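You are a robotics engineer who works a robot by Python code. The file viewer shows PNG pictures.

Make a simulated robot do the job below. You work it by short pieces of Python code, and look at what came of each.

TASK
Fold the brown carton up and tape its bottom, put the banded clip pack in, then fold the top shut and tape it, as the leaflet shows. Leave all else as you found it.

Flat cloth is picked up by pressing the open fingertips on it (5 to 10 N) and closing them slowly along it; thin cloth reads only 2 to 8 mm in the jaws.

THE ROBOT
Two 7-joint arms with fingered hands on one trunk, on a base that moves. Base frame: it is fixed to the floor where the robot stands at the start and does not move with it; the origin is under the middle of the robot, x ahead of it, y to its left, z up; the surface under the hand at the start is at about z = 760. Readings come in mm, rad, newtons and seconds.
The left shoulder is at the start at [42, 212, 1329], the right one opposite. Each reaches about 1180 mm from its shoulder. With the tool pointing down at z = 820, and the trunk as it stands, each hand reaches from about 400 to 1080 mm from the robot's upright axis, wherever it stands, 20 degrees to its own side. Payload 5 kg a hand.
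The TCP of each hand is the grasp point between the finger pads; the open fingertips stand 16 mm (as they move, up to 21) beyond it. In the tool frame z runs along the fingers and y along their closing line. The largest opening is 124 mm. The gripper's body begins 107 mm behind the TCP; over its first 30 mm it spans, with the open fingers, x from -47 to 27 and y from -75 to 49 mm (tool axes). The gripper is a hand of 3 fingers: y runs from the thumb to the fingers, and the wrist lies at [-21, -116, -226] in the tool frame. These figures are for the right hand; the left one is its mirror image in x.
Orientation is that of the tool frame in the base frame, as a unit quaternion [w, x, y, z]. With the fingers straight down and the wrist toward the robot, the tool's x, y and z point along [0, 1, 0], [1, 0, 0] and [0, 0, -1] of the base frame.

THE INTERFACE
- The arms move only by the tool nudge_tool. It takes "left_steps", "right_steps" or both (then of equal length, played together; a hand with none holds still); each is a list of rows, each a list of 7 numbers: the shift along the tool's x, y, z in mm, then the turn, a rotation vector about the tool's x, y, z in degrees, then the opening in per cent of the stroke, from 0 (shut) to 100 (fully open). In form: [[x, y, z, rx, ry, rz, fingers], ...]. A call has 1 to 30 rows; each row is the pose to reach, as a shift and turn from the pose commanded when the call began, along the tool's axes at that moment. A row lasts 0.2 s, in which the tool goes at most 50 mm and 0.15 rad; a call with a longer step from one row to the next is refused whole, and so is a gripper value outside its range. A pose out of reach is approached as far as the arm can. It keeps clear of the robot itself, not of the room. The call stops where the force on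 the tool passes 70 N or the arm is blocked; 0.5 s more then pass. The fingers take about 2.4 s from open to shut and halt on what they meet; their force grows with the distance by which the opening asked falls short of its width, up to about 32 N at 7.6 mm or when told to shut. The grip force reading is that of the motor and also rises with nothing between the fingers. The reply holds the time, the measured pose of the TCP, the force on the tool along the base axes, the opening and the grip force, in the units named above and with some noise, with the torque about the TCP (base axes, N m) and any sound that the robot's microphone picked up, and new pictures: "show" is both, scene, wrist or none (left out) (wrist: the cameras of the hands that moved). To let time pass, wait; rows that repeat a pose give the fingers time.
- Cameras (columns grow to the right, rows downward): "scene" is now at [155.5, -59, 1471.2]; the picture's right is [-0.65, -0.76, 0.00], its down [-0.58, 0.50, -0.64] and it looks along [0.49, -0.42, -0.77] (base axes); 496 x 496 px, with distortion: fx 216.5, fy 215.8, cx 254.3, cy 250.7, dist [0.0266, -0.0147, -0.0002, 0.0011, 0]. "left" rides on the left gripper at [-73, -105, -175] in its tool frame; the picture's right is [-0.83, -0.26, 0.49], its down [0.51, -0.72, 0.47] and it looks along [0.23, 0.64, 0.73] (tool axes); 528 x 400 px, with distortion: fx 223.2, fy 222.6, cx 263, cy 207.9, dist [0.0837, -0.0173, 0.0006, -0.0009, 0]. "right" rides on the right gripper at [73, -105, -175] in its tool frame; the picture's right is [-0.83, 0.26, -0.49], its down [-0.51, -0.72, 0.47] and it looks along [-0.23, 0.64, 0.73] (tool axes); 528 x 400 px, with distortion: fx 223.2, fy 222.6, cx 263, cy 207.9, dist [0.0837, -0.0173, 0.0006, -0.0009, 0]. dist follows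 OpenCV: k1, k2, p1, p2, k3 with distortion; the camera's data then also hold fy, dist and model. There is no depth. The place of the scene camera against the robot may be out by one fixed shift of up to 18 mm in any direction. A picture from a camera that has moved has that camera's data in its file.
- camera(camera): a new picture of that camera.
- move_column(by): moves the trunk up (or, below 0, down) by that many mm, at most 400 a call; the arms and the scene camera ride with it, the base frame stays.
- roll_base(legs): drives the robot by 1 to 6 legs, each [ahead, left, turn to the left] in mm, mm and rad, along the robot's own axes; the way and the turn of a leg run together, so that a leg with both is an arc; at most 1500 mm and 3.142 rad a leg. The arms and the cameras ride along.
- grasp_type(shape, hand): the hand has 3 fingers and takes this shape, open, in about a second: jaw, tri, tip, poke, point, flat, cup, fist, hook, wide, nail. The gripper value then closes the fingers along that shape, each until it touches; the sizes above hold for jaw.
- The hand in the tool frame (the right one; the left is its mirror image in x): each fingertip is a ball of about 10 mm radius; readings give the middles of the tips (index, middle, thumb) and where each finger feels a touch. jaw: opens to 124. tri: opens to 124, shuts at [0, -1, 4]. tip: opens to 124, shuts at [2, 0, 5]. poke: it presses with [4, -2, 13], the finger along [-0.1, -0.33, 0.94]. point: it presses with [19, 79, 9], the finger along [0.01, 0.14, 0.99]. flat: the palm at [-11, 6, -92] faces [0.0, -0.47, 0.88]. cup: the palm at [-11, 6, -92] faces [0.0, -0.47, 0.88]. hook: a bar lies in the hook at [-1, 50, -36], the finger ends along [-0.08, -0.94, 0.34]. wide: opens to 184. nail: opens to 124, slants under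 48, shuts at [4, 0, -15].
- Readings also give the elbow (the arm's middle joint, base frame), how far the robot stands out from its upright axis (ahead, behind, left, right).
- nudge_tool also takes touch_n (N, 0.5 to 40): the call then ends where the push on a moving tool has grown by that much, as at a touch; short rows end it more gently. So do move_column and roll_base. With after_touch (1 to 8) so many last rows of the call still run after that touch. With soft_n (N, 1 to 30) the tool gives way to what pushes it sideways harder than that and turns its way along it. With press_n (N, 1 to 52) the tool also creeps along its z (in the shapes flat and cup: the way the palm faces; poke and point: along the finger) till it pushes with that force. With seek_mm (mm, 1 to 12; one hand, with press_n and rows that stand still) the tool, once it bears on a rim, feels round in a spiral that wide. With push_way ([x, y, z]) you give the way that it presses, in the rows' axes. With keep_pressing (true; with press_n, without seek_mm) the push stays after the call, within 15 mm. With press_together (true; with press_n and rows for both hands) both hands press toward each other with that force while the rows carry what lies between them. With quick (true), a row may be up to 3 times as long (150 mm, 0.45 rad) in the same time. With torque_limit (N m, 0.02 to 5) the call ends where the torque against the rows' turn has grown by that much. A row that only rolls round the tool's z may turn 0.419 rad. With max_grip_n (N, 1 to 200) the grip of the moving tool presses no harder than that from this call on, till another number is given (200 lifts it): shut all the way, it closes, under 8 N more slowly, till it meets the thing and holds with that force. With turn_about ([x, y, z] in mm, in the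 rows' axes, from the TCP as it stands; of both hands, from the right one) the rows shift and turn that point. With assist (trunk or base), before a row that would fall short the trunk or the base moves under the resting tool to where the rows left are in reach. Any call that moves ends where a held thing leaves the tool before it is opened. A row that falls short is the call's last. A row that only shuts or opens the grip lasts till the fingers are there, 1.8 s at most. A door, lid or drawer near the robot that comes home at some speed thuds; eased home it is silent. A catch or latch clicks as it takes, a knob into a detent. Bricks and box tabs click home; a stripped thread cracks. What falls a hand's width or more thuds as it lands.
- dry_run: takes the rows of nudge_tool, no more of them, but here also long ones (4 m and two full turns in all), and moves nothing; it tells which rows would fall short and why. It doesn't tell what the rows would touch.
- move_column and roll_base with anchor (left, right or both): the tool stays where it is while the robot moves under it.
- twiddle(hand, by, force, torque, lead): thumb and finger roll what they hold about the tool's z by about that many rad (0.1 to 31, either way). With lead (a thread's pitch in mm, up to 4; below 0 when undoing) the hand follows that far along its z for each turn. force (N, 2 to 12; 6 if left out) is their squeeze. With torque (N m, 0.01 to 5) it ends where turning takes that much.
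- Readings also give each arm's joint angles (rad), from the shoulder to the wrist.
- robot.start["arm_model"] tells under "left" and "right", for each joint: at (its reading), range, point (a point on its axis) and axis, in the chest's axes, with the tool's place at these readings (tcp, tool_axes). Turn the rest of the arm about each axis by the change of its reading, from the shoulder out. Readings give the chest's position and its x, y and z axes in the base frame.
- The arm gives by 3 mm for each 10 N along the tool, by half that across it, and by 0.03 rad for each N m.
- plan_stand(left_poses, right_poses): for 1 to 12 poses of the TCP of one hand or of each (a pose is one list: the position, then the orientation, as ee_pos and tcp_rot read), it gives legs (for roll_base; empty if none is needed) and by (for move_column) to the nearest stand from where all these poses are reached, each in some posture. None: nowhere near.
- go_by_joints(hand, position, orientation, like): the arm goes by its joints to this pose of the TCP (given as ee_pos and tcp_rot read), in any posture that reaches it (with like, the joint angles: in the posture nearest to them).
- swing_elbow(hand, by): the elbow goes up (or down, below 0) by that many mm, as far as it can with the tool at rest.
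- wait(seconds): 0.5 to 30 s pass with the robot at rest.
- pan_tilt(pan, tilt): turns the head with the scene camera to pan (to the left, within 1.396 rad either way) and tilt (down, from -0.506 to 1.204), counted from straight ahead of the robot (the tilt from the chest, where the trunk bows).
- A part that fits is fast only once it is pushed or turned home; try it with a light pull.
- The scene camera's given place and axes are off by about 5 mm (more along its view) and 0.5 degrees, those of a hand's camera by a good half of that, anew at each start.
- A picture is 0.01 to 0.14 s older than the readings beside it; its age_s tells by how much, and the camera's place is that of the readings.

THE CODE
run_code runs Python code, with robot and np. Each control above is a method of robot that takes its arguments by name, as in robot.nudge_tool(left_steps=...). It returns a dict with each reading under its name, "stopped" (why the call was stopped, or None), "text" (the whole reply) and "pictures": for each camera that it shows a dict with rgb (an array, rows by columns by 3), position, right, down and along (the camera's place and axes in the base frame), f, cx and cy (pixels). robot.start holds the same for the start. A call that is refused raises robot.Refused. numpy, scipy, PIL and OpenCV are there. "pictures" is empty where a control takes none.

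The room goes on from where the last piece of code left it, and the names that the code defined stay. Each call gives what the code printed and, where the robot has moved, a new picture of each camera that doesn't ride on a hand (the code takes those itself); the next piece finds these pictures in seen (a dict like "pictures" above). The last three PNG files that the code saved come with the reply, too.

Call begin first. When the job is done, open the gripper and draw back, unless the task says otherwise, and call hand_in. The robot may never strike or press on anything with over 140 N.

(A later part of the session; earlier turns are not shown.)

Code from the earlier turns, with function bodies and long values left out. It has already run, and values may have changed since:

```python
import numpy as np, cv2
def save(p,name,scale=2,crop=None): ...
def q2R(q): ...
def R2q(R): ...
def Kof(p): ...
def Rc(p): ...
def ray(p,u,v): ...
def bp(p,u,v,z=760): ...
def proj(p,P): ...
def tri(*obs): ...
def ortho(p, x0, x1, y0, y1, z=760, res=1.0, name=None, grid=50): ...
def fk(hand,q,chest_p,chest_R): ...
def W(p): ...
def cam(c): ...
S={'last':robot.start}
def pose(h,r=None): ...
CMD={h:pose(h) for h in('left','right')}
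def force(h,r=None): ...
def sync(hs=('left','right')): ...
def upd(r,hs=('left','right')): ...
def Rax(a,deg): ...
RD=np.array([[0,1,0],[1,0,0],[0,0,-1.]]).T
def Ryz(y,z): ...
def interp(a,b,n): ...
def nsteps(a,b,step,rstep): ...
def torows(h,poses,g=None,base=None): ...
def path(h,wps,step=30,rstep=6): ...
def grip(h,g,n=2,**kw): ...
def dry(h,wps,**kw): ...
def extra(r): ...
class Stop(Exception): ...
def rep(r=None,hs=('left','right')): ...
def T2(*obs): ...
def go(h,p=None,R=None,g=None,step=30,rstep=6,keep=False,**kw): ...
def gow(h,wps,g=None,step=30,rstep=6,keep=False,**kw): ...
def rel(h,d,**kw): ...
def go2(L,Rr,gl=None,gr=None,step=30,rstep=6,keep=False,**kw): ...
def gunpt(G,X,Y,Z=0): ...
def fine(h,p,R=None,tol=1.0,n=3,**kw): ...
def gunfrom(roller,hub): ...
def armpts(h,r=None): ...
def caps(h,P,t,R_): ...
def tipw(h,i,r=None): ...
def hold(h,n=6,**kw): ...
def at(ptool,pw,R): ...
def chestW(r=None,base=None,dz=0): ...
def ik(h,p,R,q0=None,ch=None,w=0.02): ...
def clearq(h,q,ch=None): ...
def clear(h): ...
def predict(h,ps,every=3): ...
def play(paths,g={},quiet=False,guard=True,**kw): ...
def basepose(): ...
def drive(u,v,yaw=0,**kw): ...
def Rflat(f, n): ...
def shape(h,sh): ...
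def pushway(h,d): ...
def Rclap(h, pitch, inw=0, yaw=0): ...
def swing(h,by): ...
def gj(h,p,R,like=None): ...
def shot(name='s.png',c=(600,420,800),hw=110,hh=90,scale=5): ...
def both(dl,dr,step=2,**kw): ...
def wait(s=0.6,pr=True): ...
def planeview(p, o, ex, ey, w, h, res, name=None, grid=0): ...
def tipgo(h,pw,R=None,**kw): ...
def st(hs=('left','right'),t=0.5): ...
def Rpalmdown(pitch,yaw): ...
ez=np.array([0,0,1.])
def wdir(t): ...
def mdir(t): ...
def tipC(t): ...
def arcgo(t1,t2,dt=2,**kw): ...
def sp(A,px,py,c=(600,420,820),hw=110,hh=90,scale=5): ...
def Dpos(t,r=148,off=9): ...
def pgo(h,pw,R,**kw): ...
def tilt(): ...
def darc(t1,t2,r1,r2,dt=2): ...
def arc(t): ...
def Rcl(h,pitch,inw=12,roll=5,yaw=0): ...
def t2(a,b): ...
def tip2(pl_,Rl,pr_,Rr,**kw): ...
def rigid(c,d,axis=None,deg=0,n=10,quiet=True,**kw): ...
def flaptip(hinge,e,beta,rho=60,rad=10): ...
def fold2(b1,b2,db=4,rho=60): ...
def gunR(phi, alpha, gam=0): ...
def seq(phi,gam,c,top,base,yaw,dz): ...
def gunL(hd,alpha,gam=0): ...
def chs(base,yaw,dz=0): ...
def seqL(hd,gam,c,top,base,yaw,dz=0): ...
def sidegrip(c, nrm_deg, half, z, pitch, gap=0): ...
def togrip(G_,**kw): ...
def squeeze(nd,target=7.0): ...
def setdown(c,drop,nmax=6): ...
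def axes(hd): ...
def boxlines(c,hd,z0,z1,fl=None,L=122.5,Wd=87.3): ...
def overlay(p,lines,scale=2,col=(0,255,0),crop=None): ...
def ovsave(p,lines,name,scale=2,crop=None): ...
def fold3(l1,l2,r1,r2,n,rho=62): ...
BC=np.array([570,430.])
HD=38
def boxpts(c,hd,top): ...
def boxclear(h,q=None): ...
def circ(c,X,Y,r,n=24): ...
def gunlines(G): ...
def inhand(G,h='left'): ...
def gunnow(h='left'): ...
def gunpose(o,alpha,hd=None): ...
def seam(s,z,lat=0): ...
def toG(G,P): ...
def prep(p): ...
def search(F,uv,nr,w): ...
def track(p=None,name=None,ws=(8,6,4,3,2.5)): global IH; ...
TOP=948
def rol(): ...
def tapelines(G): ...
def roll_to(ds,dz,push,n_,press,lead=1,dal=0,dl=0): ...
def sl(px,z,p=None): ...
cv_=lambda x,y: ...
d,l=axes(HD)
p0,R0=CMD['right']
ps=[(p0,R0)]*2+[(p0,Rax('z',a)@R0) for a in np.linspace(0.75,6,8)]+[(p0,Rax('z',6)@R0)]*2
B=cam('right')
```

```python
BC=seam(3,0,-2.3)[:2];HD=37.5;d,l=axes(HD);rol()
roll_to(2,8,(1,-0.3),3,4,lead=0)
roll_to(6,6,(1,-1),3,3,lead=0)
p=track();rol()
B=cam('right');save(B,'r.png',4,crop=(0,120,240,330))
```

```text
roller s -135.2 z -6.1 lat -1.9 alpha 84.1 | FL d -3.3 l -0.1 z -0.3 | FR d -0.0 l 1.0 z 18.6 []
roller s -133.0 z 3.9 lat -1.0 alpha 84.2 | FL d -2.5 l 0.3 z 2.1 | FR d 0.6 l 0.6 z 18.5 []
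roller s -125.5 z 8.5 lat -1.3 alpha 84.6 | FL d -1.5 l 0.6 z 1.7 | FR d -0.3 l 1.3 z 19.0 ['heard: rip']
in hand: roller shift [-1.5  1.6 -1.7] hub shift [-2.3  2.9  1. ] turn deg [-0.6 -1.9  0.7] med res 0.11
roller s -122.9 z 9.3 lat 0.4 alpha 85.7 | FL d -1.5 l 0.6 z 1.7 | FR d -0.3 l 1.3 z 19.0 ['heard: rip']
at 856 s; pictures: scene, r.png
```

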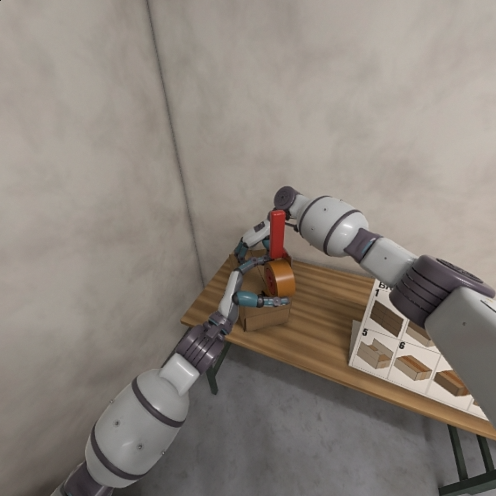

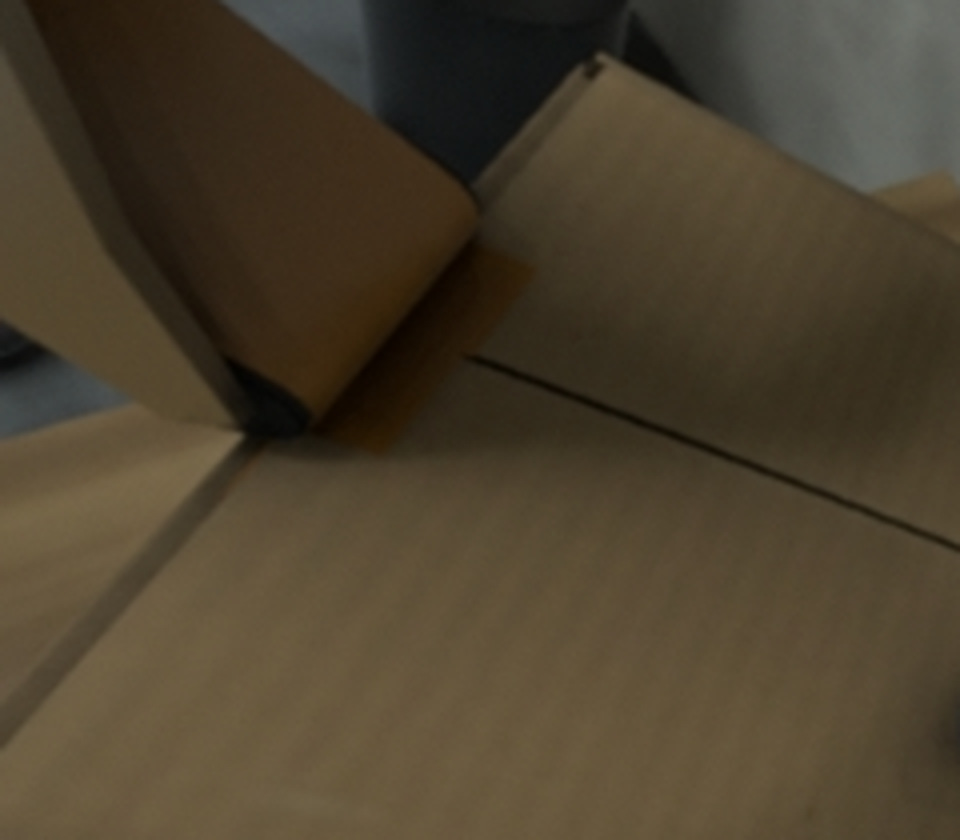

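```python
roll_to(14,1.5,(0,-1),6,6,lead=2)
roll_to(36,0,(0,-1),9,7,lead=1)
p=track();rol()
B=cam('right');save(B,'r.png',2)
A=cam('scene');save(A,'s.png',5,crop=(190,170,360,350))
```

```text
roller s -114.1 z 9.9 lat -0.9 alpha 84.7 | FL d -9.5 l 1.7 z 8.9 | FR d 2.0 l 0.3 z 16.6 []
roller s -70.3 z 11.5 lat 1.2 alpha 86.7 | FL d 0.4 l -0.3 z 10.2 | FR d 2.9 l -0.1 z 17.7 ['heard: rip, rip']
in hand: roller shift [ 0.5  1.7 -0.8] hub shift [-0.2  2.8  1.2] turn deg [-0.8 -1.6  0.6] med res 0.21
roller s -70.2 z 13.5 lat 0.4 alpha 86.7 | FL d 0.4 l -0.3 z 10.2 | FR d 2.9 l -0.1 z 17.7 ['heard: rip, rip']
at 860 s; pictures: scene, r.png, s.png
```

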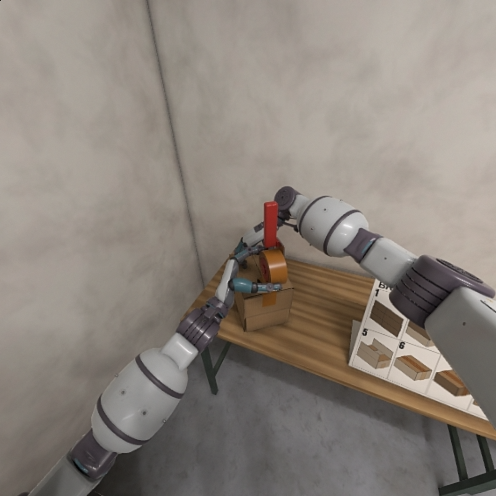

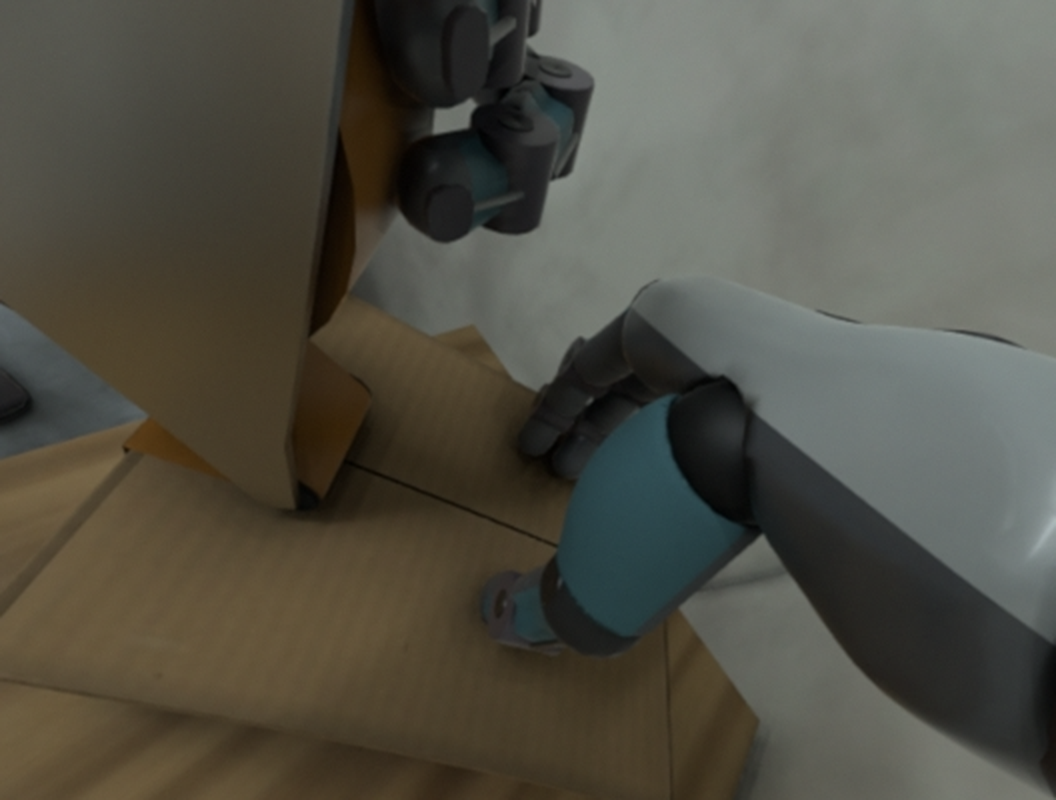

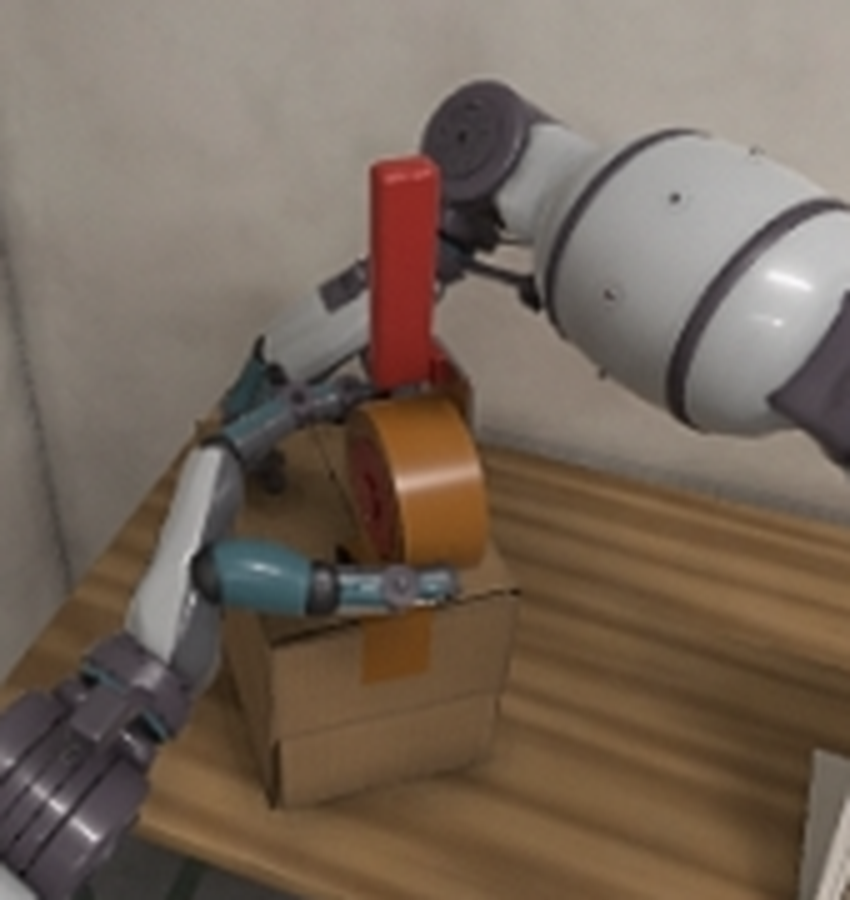

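```python
sync();hold('left',3,press_n=7,push_way=pushway('left',-ez),keep_pressing=True,quiet=True);rol()
sync(['right']);p0,R0=CMD['right']
go('right',p0+12*ez+3*d,step=4,quiet=True);rol()
play({'right':path('right',[(p0+35*ez+15*d,R0),(seam(30,70,-190),Rax('z',100)@RD)],20,5)});rol()
B=cam('right');save(B,'r.png',2)
A=cam('scene');save(A,'s.png',5,crop=(190,170,360,350))
```

```text
roller s -70.8 z 12.3 lat -1.0 alpha 86.6 | FL d -0.5 l -0.4 z 8.1 | FR d 1.1 l 0.1 z 17.8 []
R p [594.2 449.8 969.4] y [-0.52  0.86  0.  ] z [ 0.  0. -1.] F [-0.2  1.3 -0.3] T [-0.01  0.02  0.  ] w 61.5 g 0.1 q [ 1.54  0.23 -1.2   0.99  1.73 -1.37 -1.21]
  >> left_touch: [[-9.4, 46.3, 5.5], [14.0, 47.8, 6.1], [-1.7, -57.9, -13.4]] | stopped in row 4 (right hand): the held thing left the tool; the commanded pose is now the measured one
Traceback (most recent call last):
  File "code113", line 3, in <module>
    go('right',p0+12*ez+3*d,step=4,quiet=True);rol()
    ~~^^^^^^^^^^^^^^^^^^^^^^^^^^^^^^^^^^^^^^^^
  File "code12", line 4, in go
    return play({h:path(h,[(p,R)],step,rstep)},{h:g},**kw)
  File "code34", line 18, in play
    r=_play0(paths,g,quiet,**kw)
  File "code15", line 26, in play
    if bad: raise Stop(r['stopped'])
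            ^^^^^^^^^^^^^^^^^^^^^^^^
Stop: stopped in row 4 (right hand): the held thing left the tool; the commanded pose is now the measured one
at 863 s; pictures: scene
```

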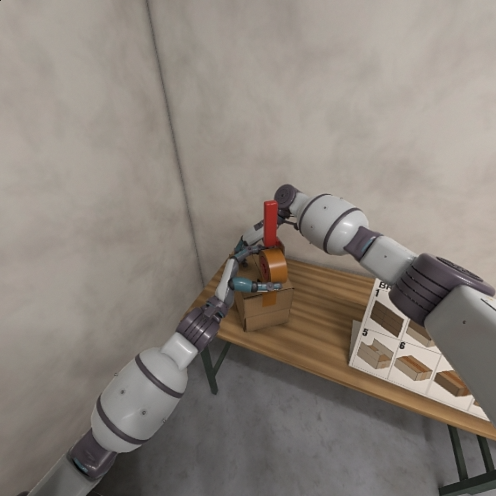

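```python
sync(['right'])
play({'right':path('right',[(p0+35*ez+15*d,R0),(seam(30,70,-190),Rax('z',100)@RD)],20,5)});rol()
B=cam('right');save(B,'r.png',2)
A=cam('scene');save(A,'s.png',5,crop=(190,170,360,350))
```

```text
R p [ 712.4  298.8 1015.8] y [-0.18  0.98 -0.  ] z [ 0. -0. -1.] F [-0.2  0.9 -0.1] T [-0.    0.01 -0.01] w 61.8 g 0.1 q [ 1.58  0.42 -1.12  0.92  1.72 -1.35 -1.09]
  >> left_touch: [[-7.9, 47.1, 5.6], [13.2, 48.8, 6.1], [-0.7, -57.9, -14.5]]
roller s -69.1 z 13.9 lat -1.9 alpha 86.5 | FL d 0.2 l 1.3 z 6.9 | FR d 0.4 l 0.8 z -0.1 []
at 866 s; pictures: scene, r.png, s.png
```

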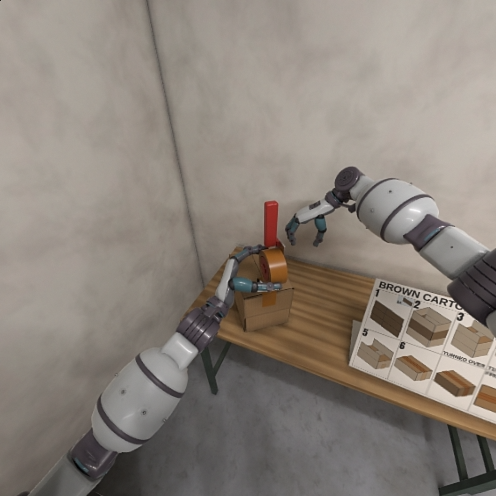

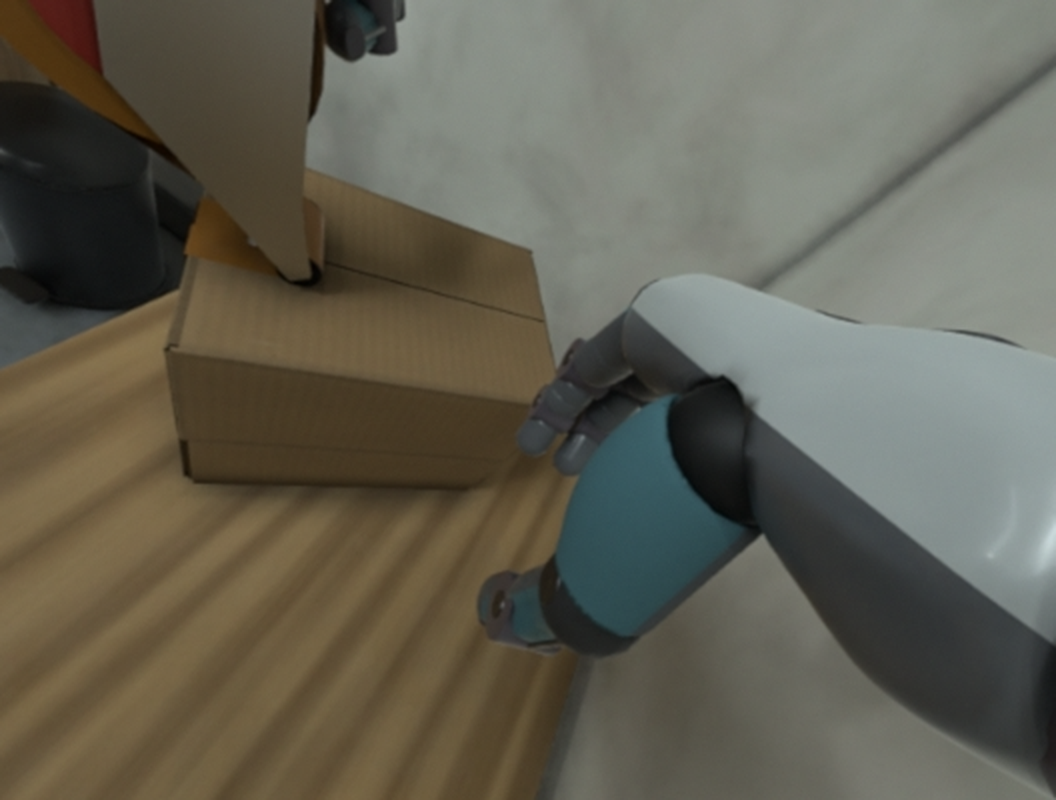

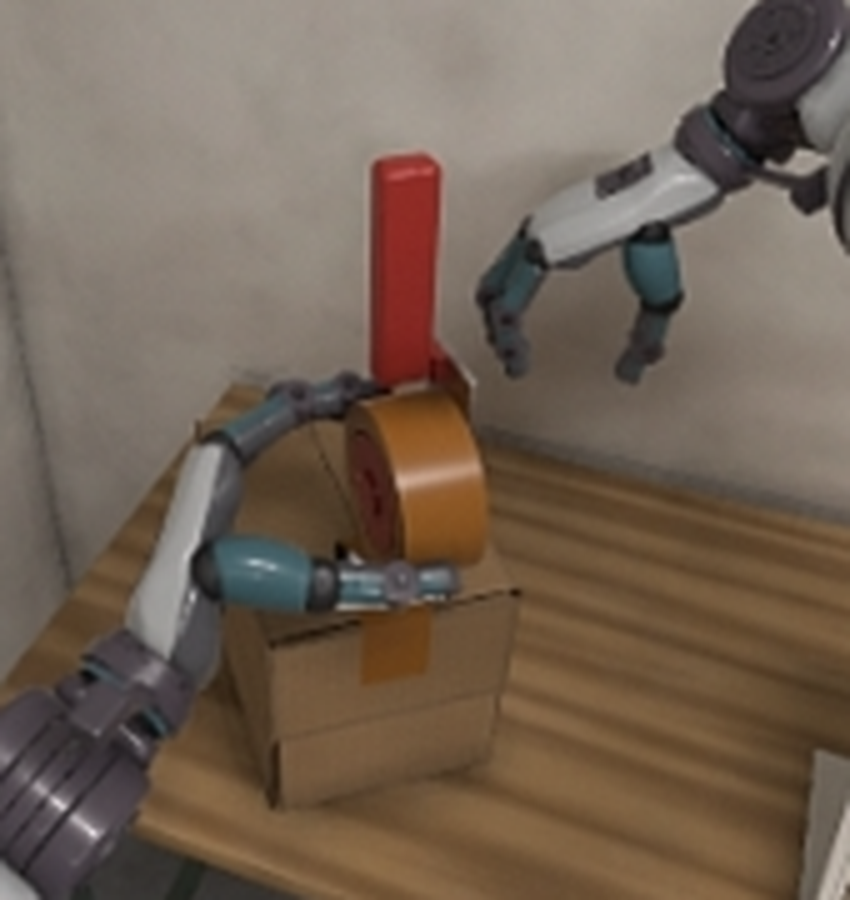

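```python
def latnow():
    d,l=axes(HD);return (gunnow()['o']-np.r_[BC,TOP])@l
roll_to(55,0,(0,-1),11,8,lead=1,dal=-17,dl=-latnow())
p=track();rol()
B=cam('right');ovsave(B,boxlines(BC,HD,843,TOP,(90,90)),'r.png',3,crop=(0,0,330,270))
```

```text
roller s -17.1 z 11.3 lat 0.3 alpha 68.9 | FL d -2.0 l -0.4 z 16.1 | FR d -0.1 l -0.7 z 0.6 ['heard: rip']
in hand: roller shift [-0.2  6.1  2.9] hub shift [1.2 3.7 2.1] turn deg [-1.  -0.2 -1.3] med res 0.25
roller s -21.4 z 12.4 lat -3.5 alpha 66.9 | FL d -2.0 l -0.4 z 16.1 | FR d -0.1 l -0.7 z 0.6 ['heard: rip']
at 869 s; pictures: scene, r.png
```

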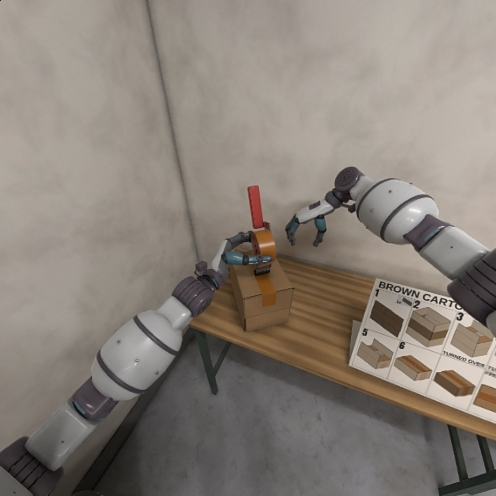

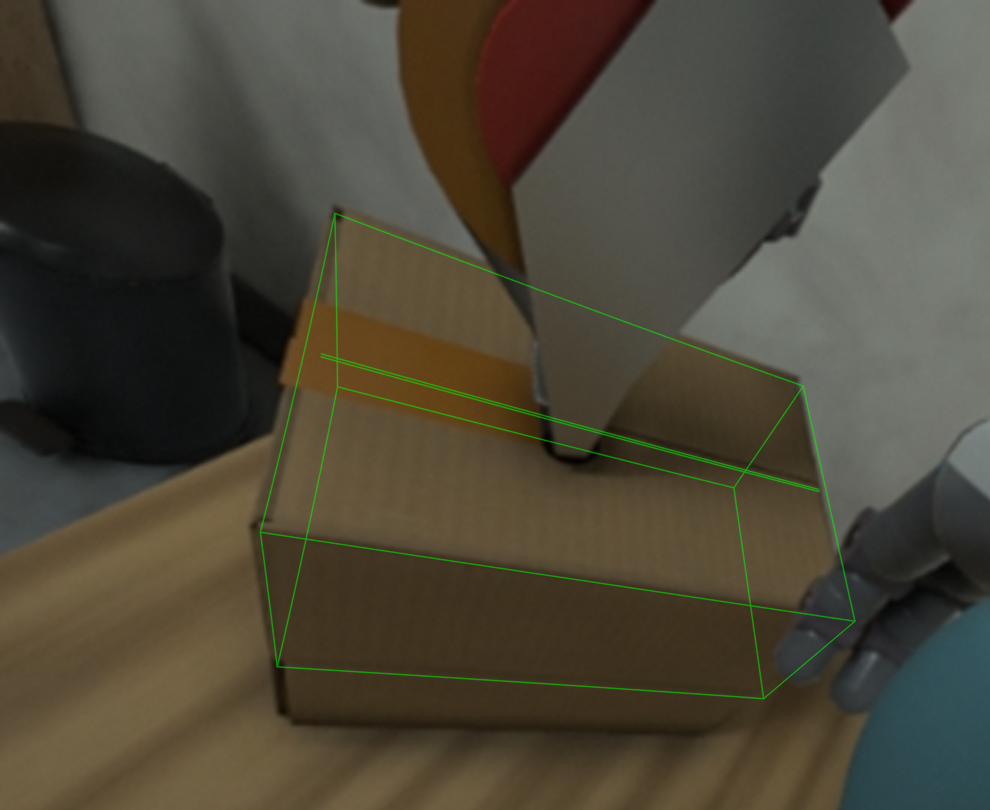

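```python
roll_to(60,0,(0,-1),12,7,lead=2,dal=-17,dl=1.5-latnow())
p=track();rol()
roll_to(60,0,(0,-1),12,7,lead=2,dal=-15,dl=1.5-latnow())
p=track();rol()
B=cam('right');ovsave(B,boxlines(BC,HD,843,TOP,(90,90)),'r.png',3,crop=(0,0,330,270))
A=cam('scene');_=planeview(A,seam(-160,0,110),d,-l,320,220,0.4,'s.png',grid=20)
```

```text
roller s 36.2 z 14.4 lat 0.2 alpha 48.9 | FL d -1.0 l 0.2 z 10.4 | FR d -0.1 l -0.2 z -0.4 ['heard: rip, rip']
in hand: roller shift [-1.6  6.3  4.4] hub shift [0.2 3.2 2.2] turn deg [-1.5  0.4 -1.7] med res 0.24
roller s 35.2 z 13.5 lat -1.4 alpha 48.6 | FL d -1.0 l 0.2 z 10.4 | FR d -0.1 l -0.2 z -0.4 ['heard: rip, rip']
roller s 96.8 z 13.6 lat 3.6 alpha 33.3 | FL d -1.2 l -1.2 z 6.6 | FR d 0.0 l -0.8 z -0.3 ['heard: rip, rip']
in hand: roller shift [-1.9  4.9  4.4] hub shift [-0.6  2.7  2.2] turn deg [-1.3  0.4 -1.2] med res 0.24
roller s 97.3 z 12.2 lat 3.6 alpha 33.8 | FL d -1.2 l -1.2 z 6.6 | FR d 0.0 l -0.8 z -0.3 ['heard: rip, rip']
at 876 s; pictures: scene, r.png, s.png
```

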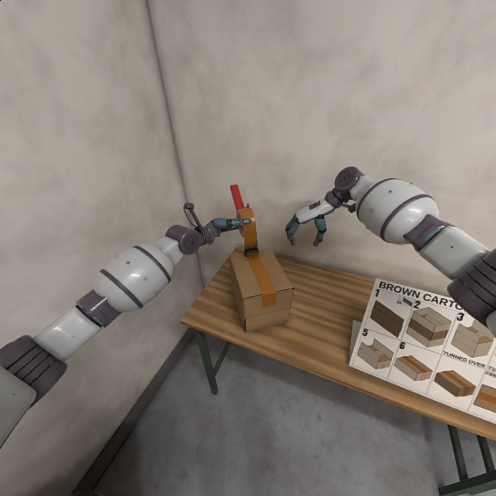

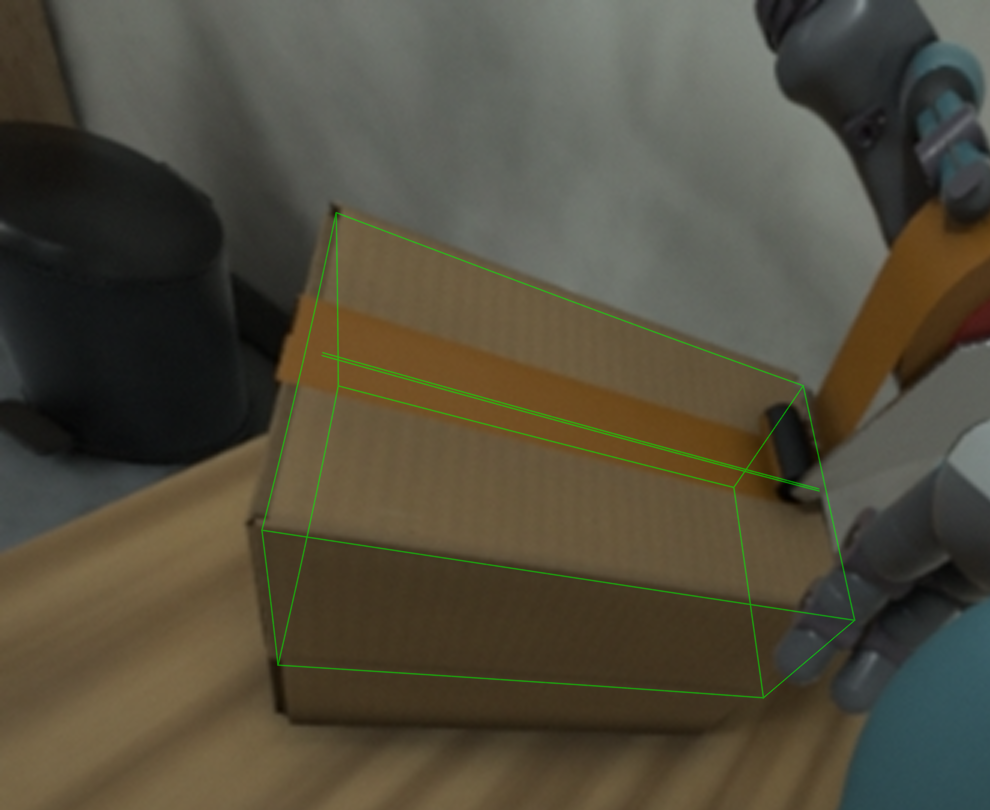

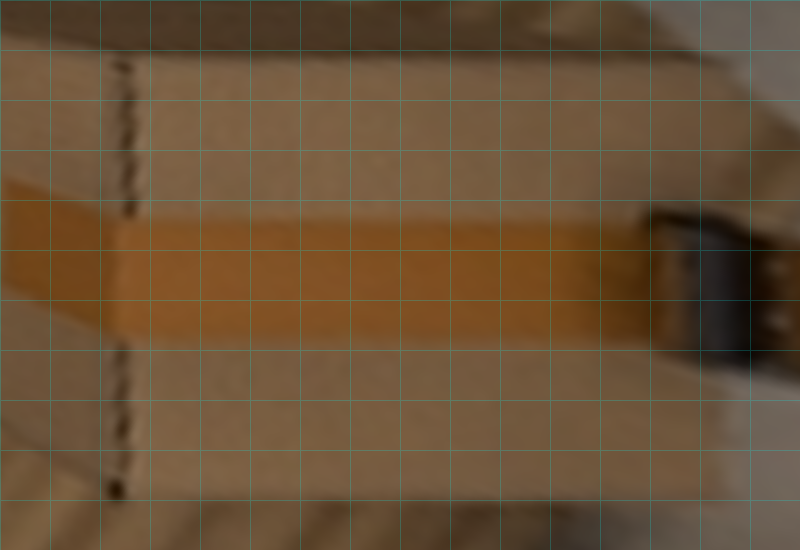

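```python
def armdist(ql=None,qr=None):
    ch=chestW();o=[]
    for h,q in(('left',ql),('right',qr)):
        q=S['last'][h+'_joint angles'] if q is None else q
        P,A_,t,R_=fk(h,q,*ch);o.append(caps(h,P,t,R_))
    return round((np.linalg.norm(o[0][0][:,None]-o[1][0][None],axis=2)-o[0][1][:,None]-o[1][1][None]).min())
sync();hold('left',3,press_n=6,push_way=pushway('left',-ez),keep_pressing=True,quiet=True);rol()
RH=Rax('z',112)@RD
qr=ik('right',seam(-40,18),RH)[0]
ql=ik('left',*gunpose(seam(134,-52),32))[0];ql2=ik('left',*gunpose(seam(140,-52),70))[0]
print(armdist(None,qr),armdist(ql,qr),armdist(ql2,qr),boxclear('left',ql),boxclear('left',ql2),clearq('left',ql),ql.round(2),ql2.round(2))
sync(['right'])
play({'right':path('right',[(seam(-40,60,-80),RH),(seam(-40,45,0),RH),(seam(-40,24,0),RH)],20,5)},{'right':62})
hold('right',8,press_n=18,keep_pressing=True);rol()
B=cam('right');ovsave(B,boxlines(BC,HD,843,TOP,(90,90)),'r.png',2)
```

```text
roller s 96.5 z 13.7 lat 4.1 alpha 33.8 | FL d -1.8 l 0.8 z 6.8 | FR d -0.4 l 0.2 z 0.0 []
138 176 128 45 30 {'leaf': 534, 'wall': 249, 'lwall': 210, 'table': 204, 'elbow': array([  56.,  690., 1041.])} [ 1.05  0.55 -0.7   1.27  1.3  -0.48  1.52] [ 0.92  0.61 -0.77  1.44  0.7   0.05  1.61]
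R p [540.6 407.8 969.4] y [-0.37  0.93  0.  ] z [-0.  0. -1.] F [ 0.1 -0.8  0.2] T [-0.    0.01 -0.03] w 73.6 g 0.0 q [ 1.46  0.42 -1.19  1.36  1.66 -1.25 -0.9 ]
  >> left_touch: [[-8.0, 47.1, 4.9], [14.9, 47.3, 5.0], [-1.2, -58.1, -11.6]]
R p [540.5 408.  964.1] y [-0.37  0.93  0.01] z [ 0.    0.01 -1.  ] F [ 0.5 -0.9 17.1] T [-0.04  0.09  0.05] w 78.8 g 0.0 q [ 1.45  0.42 -1.19  1.35  1.65 -1.24 -0.91]
  >> left_touch: [[-8.3, 46.8, 5.5], [14.9, 47.8, 5.5], [-0.5, -57.2, -14.1]] | right_touch: [[12.5, 52.4, 16.6], [-10.2, 46.9, 15.6], [4.5, -55.7, 16.6]]
roller s 94.9 z 12.2 lat 2.5 alpha 34.2 | FL d 0.2 l 0.6 z 4.0 | FR d -0.2 l -1.0 z 17.1 []
at 882 s; pictures: scene, r.png
```

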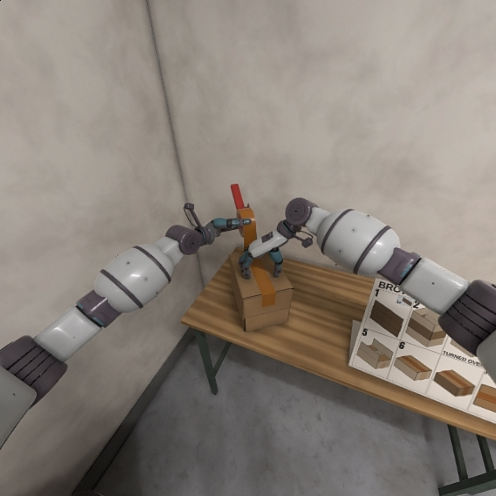

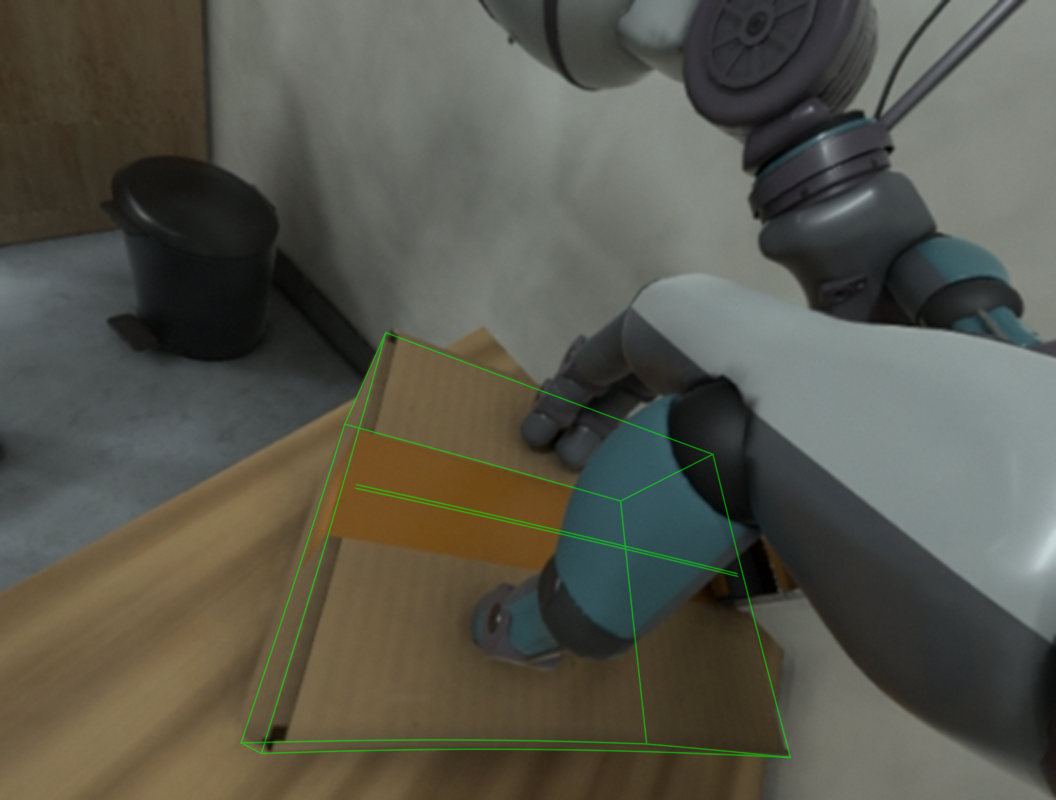

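```python
roll_to(22,0,(0,-1),6,7,lead=2,dal=-3,dl=1-latnow())
roll_to(9,-3,(-0.35,-1),3,5,lead=0)
roll_to(5,-6,(-1,-1),3,4,lead=0)
p=track();rol()
ovsave(p,boxlines(BC,HD,843,TOP,(90,90)),'l.png',3,crop=(0,150,330,400))
```

```text
roller s 117.0 z 12.2 lat 2.1 alpha 31.4 | FL d -0.8 l -0.0 z 5.2 | FR d 0.2 l 0.4 z 19.7 ['heard: rip']
roller s 127.4 z 8.3 lat 2.5 alpha 31.5 | FL d 2.2 l 0.5 z 5.3 | FR d -0.2 l 0.5 z 18.7 []
roller s 132.9 z 1.9 lat 1.8 alpha 32.0 | FL d 0.4 l -0.7 z -0.2 | FR d 0.2 l 0.6 z 17.3 []
in hand: roller shift [-0.3 -2.  -0.6] hub shift [-2.3  1.2  1.7] turn deg [-0.7 -1.7  1.8] med res 0.25
roller s 137.9 z -3.1 lat 6.9 alpha 35.0 | FL d 0.4 l -0.7 z -0.2 | FR d 0.2 l 0.6 z 17.3 []
at 886 s; pictures: scene, l.png
```

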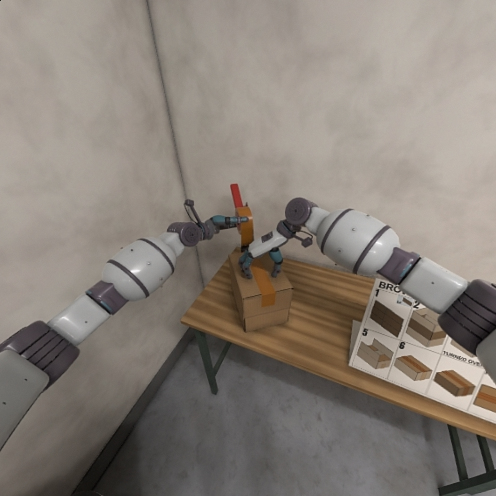

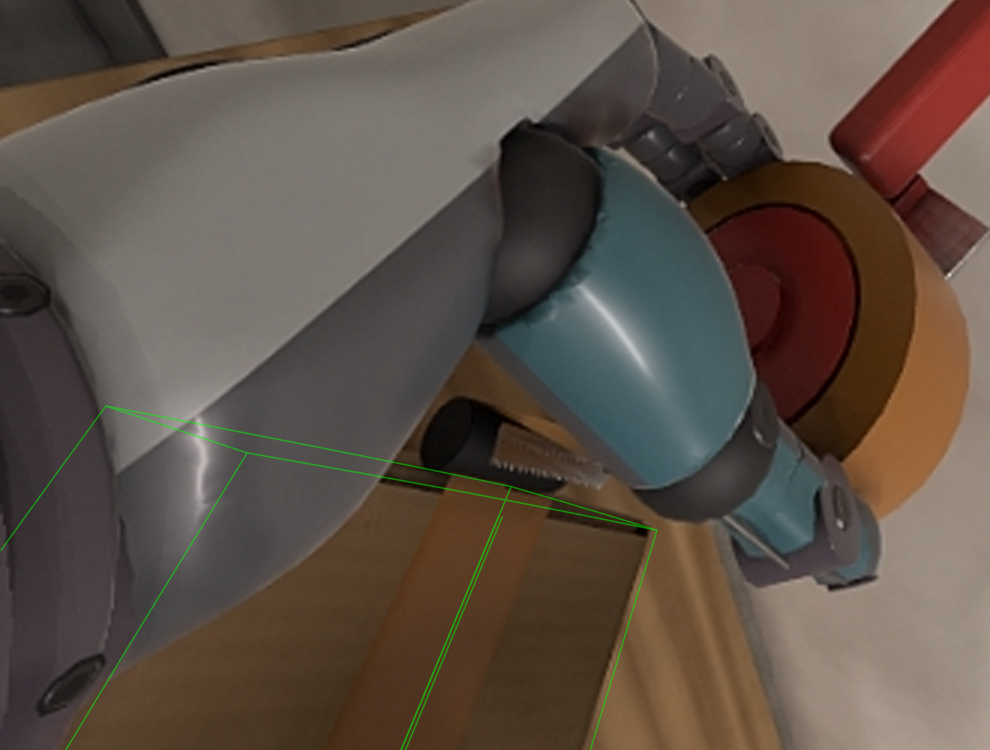

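```python
roll_to(-3,-3,(-1,0),3,5,lead=0,dal=-4,dl=-4)
roll_to(0,-16,(-1,0),6,5,lead=3)
p=track();rol()
ovsave(p,boxlines(BC,HD,843,TOP,(90,90)),'l.png',3,crop=(0,150,330,400))
```

```text
roller s 137.0 z -6.6 lat 3.1 alpha 31.7 | FL d 6.1 l 0.4 z 1.2 | FR d -1.2 l 0.4 z 18.5 ['heard: rip']
roller s 139.2 z -23.1 lat 3.4 alpha 32.4 | FL d 6.8 l 0.3 z 0.5 | FR d 0.0 l 0.3 z 18.3 ['heard: rip']
in hand: roller shift [ 1.1 -0.7 -1. ] hub shift [0.3 0.5 2.2] turn deg [-0.  -1.8  0.7] med res 0.24
roller s 139.7 z -21.3 lat 3.9 alpha 31.3 | FL d 6.8 l 0.3 z 0.5 | FR d 0.0 l 0.3 z 18.3 ['heard: rip']
at 890 s; pictures: scene, l.png
```

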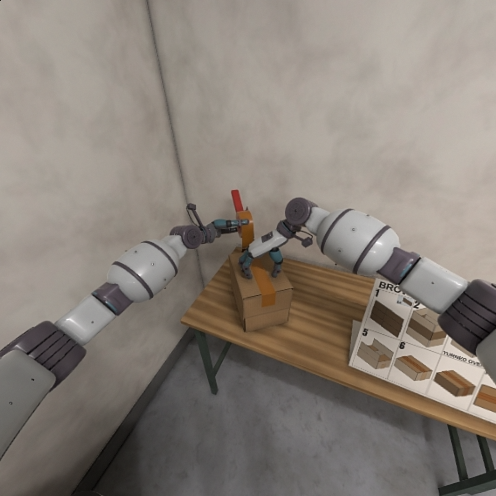

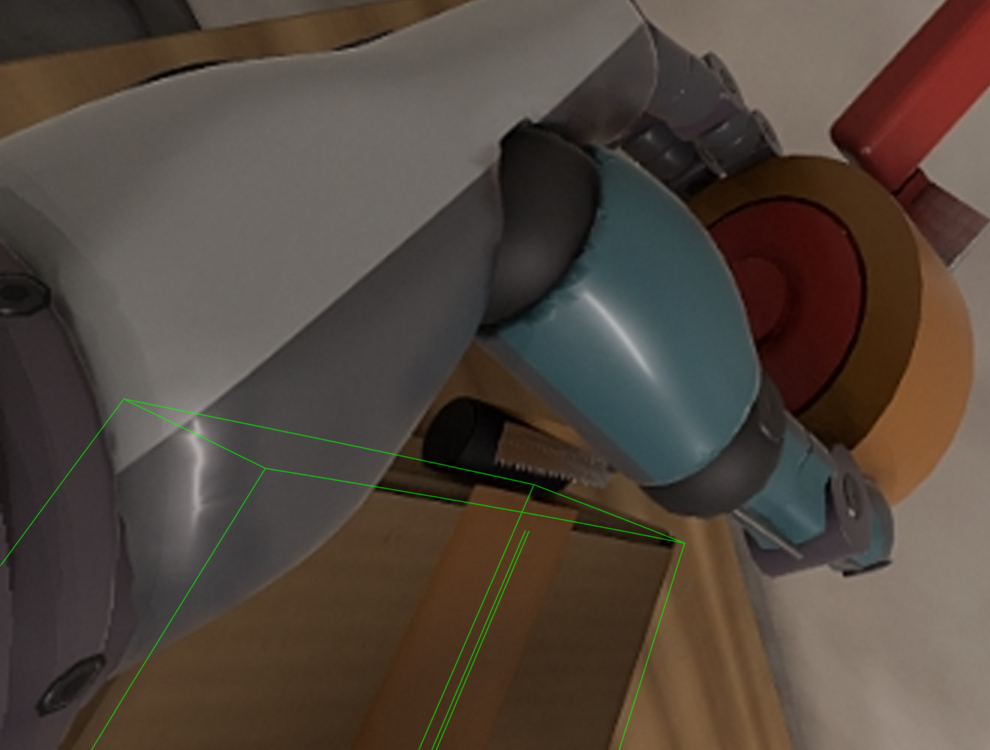

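```python
roll_to(0,-33,(-1,0),11,5,lead=0,dl=-2)
p=track();rol()
ovsave(p,boxlines(BC,HD,843,TOP,(90,90)),'l.png',3,crop=(0,150,330,400))
save(np.clip((p['rgb']/255.)**0.6*255,0,255).astype(np.uint8),'l2.png',7,crop=(110,260,240,360))
A=cam('scene');save(A,'s.png',5,crop=(150,170,330,350))
```

```text
roller s 138.5 z -54.1 lat 1.4 alpha 30.8 | FL d 5.2 l -0.3 z 0.4 | FR d -0.6 l 0.8 z 18.4 ['heard: rip']
in hand: roller shift [ 0.8 -0.9 -1.7] hub shift [-0.2  0.6  1.7] turn deg [-0.1 -2.   0.8] med res 0.23
roller s 138.2 z -54.3 lat 2.0 alpha 30.9 | FL d 5.2 l -0.3 z 0.4 | FR d -0.6 l 0.8 z 18.4 ['heard: rip']
at 892 s; pictures: scene, l.png, l2.png, s.png
```

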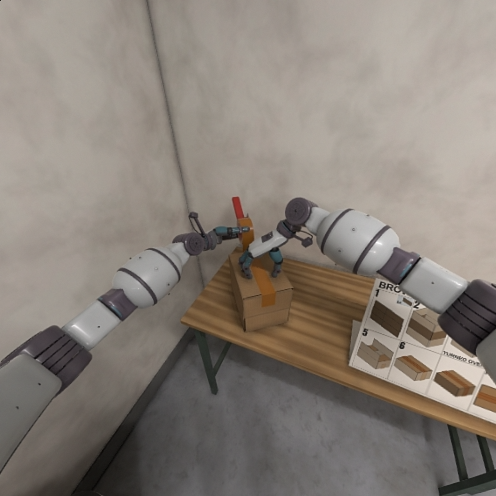

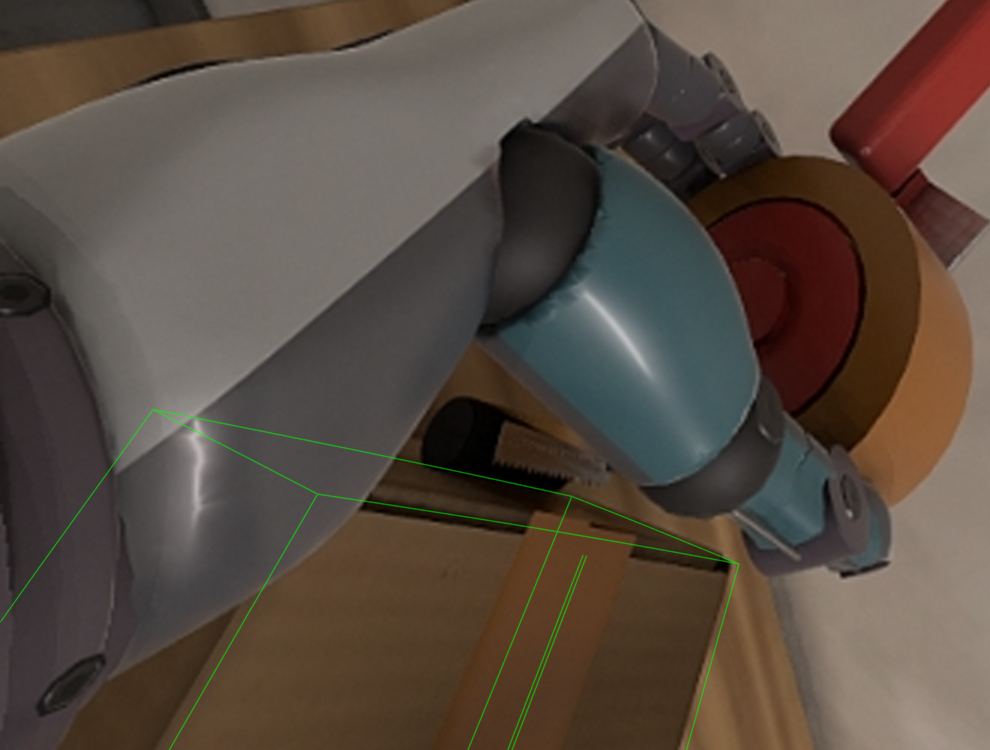

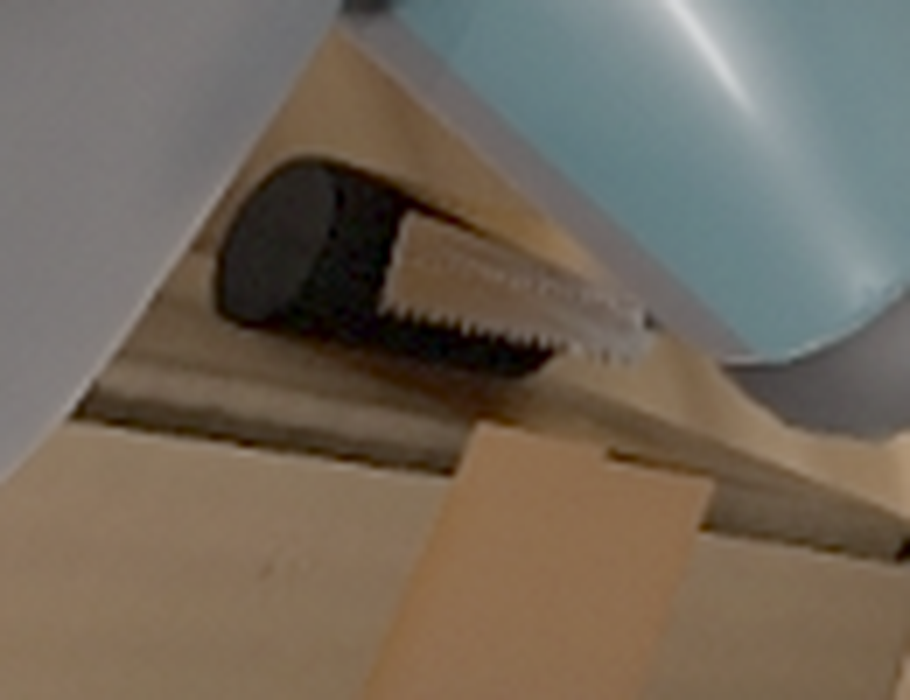

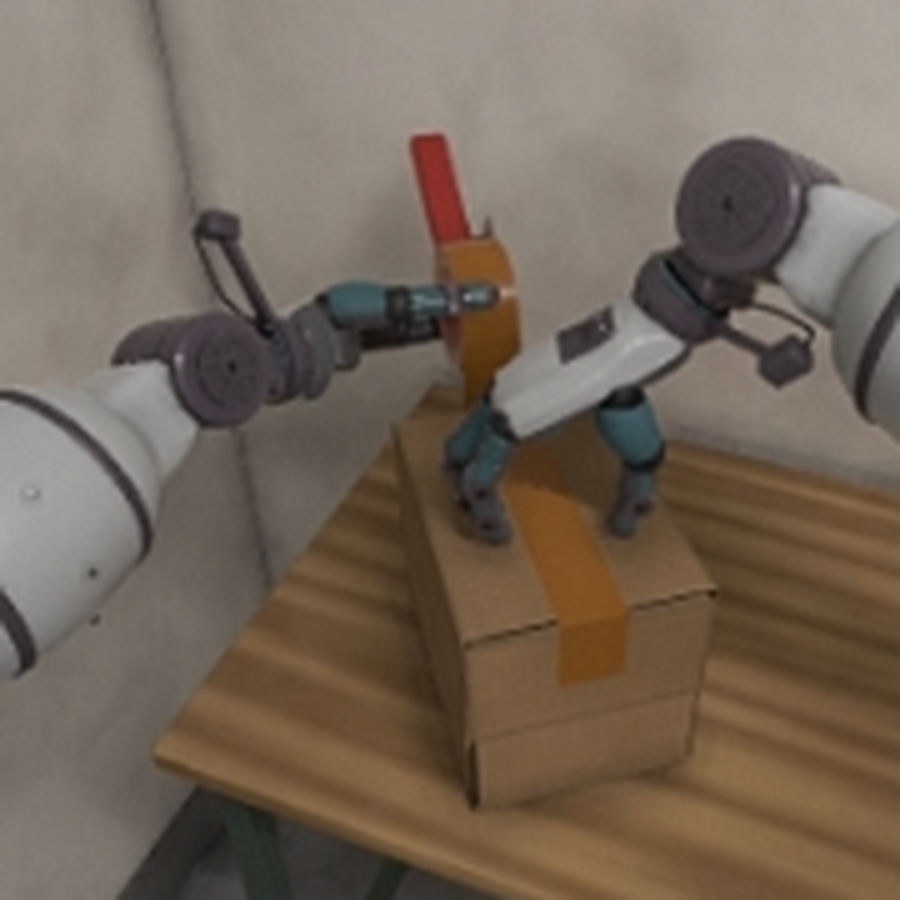

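```python
roll_to(0,-4,(-1,0),2,4,lead=0)
for i in range(3):
    roll_to(0,0,(-1,0),4,4,lead=0,dal=6)
    ex=' '.join(extra(S['last']))
    if 'heard' in ex and 'rip' not in ex: break
p=track();rol()
save(np.clip((p['rgb']/255.)**0.6*255,0,255).astype(np.uint8),'l2.png',7,crop=(110,260,240,360))
```

```text
roller s 139.2 z -57.0 lat 1.8 alpha 30.9 | FL d 4.8 l 0.7 z 0.6 | FR d 0.0 l 0.3 z 18.4 []
roller s 141.8 z -56.6 lat 1.8 alpha 36.3 | FL d 0.6 l 0.3 z 0.7 | FR d 0.6 l 0.5 z 17.8 []
roller s 140.5 z -56.7 lat 2.0 alpha 41.9 | FL d 0.4 l 0.8 z -0.4 | FR d 0.5 l -0.1 z 18.0 []
roller s 140.9 z -57.0 lat 1.4 alpha 47.8 | FL d 0.8 l -1.1 z 0.1 | FR d -1.0 l -0.2 z 17.3 []
in hand: roller shift [-0.8  1.2  1. ] hub shift [-0.5  0.8  2.1] turn deg [-0.7 -1.  -0.2] med res 0.23
roller s 138.4 z -56.7 lat -1.4 alpha 46.8 | FL d 0.8 l -1.1 z 0.1 | FR d -1.0 l -0.2 z 17.3 []
at 897 s; pictures: scene, l2.png
```

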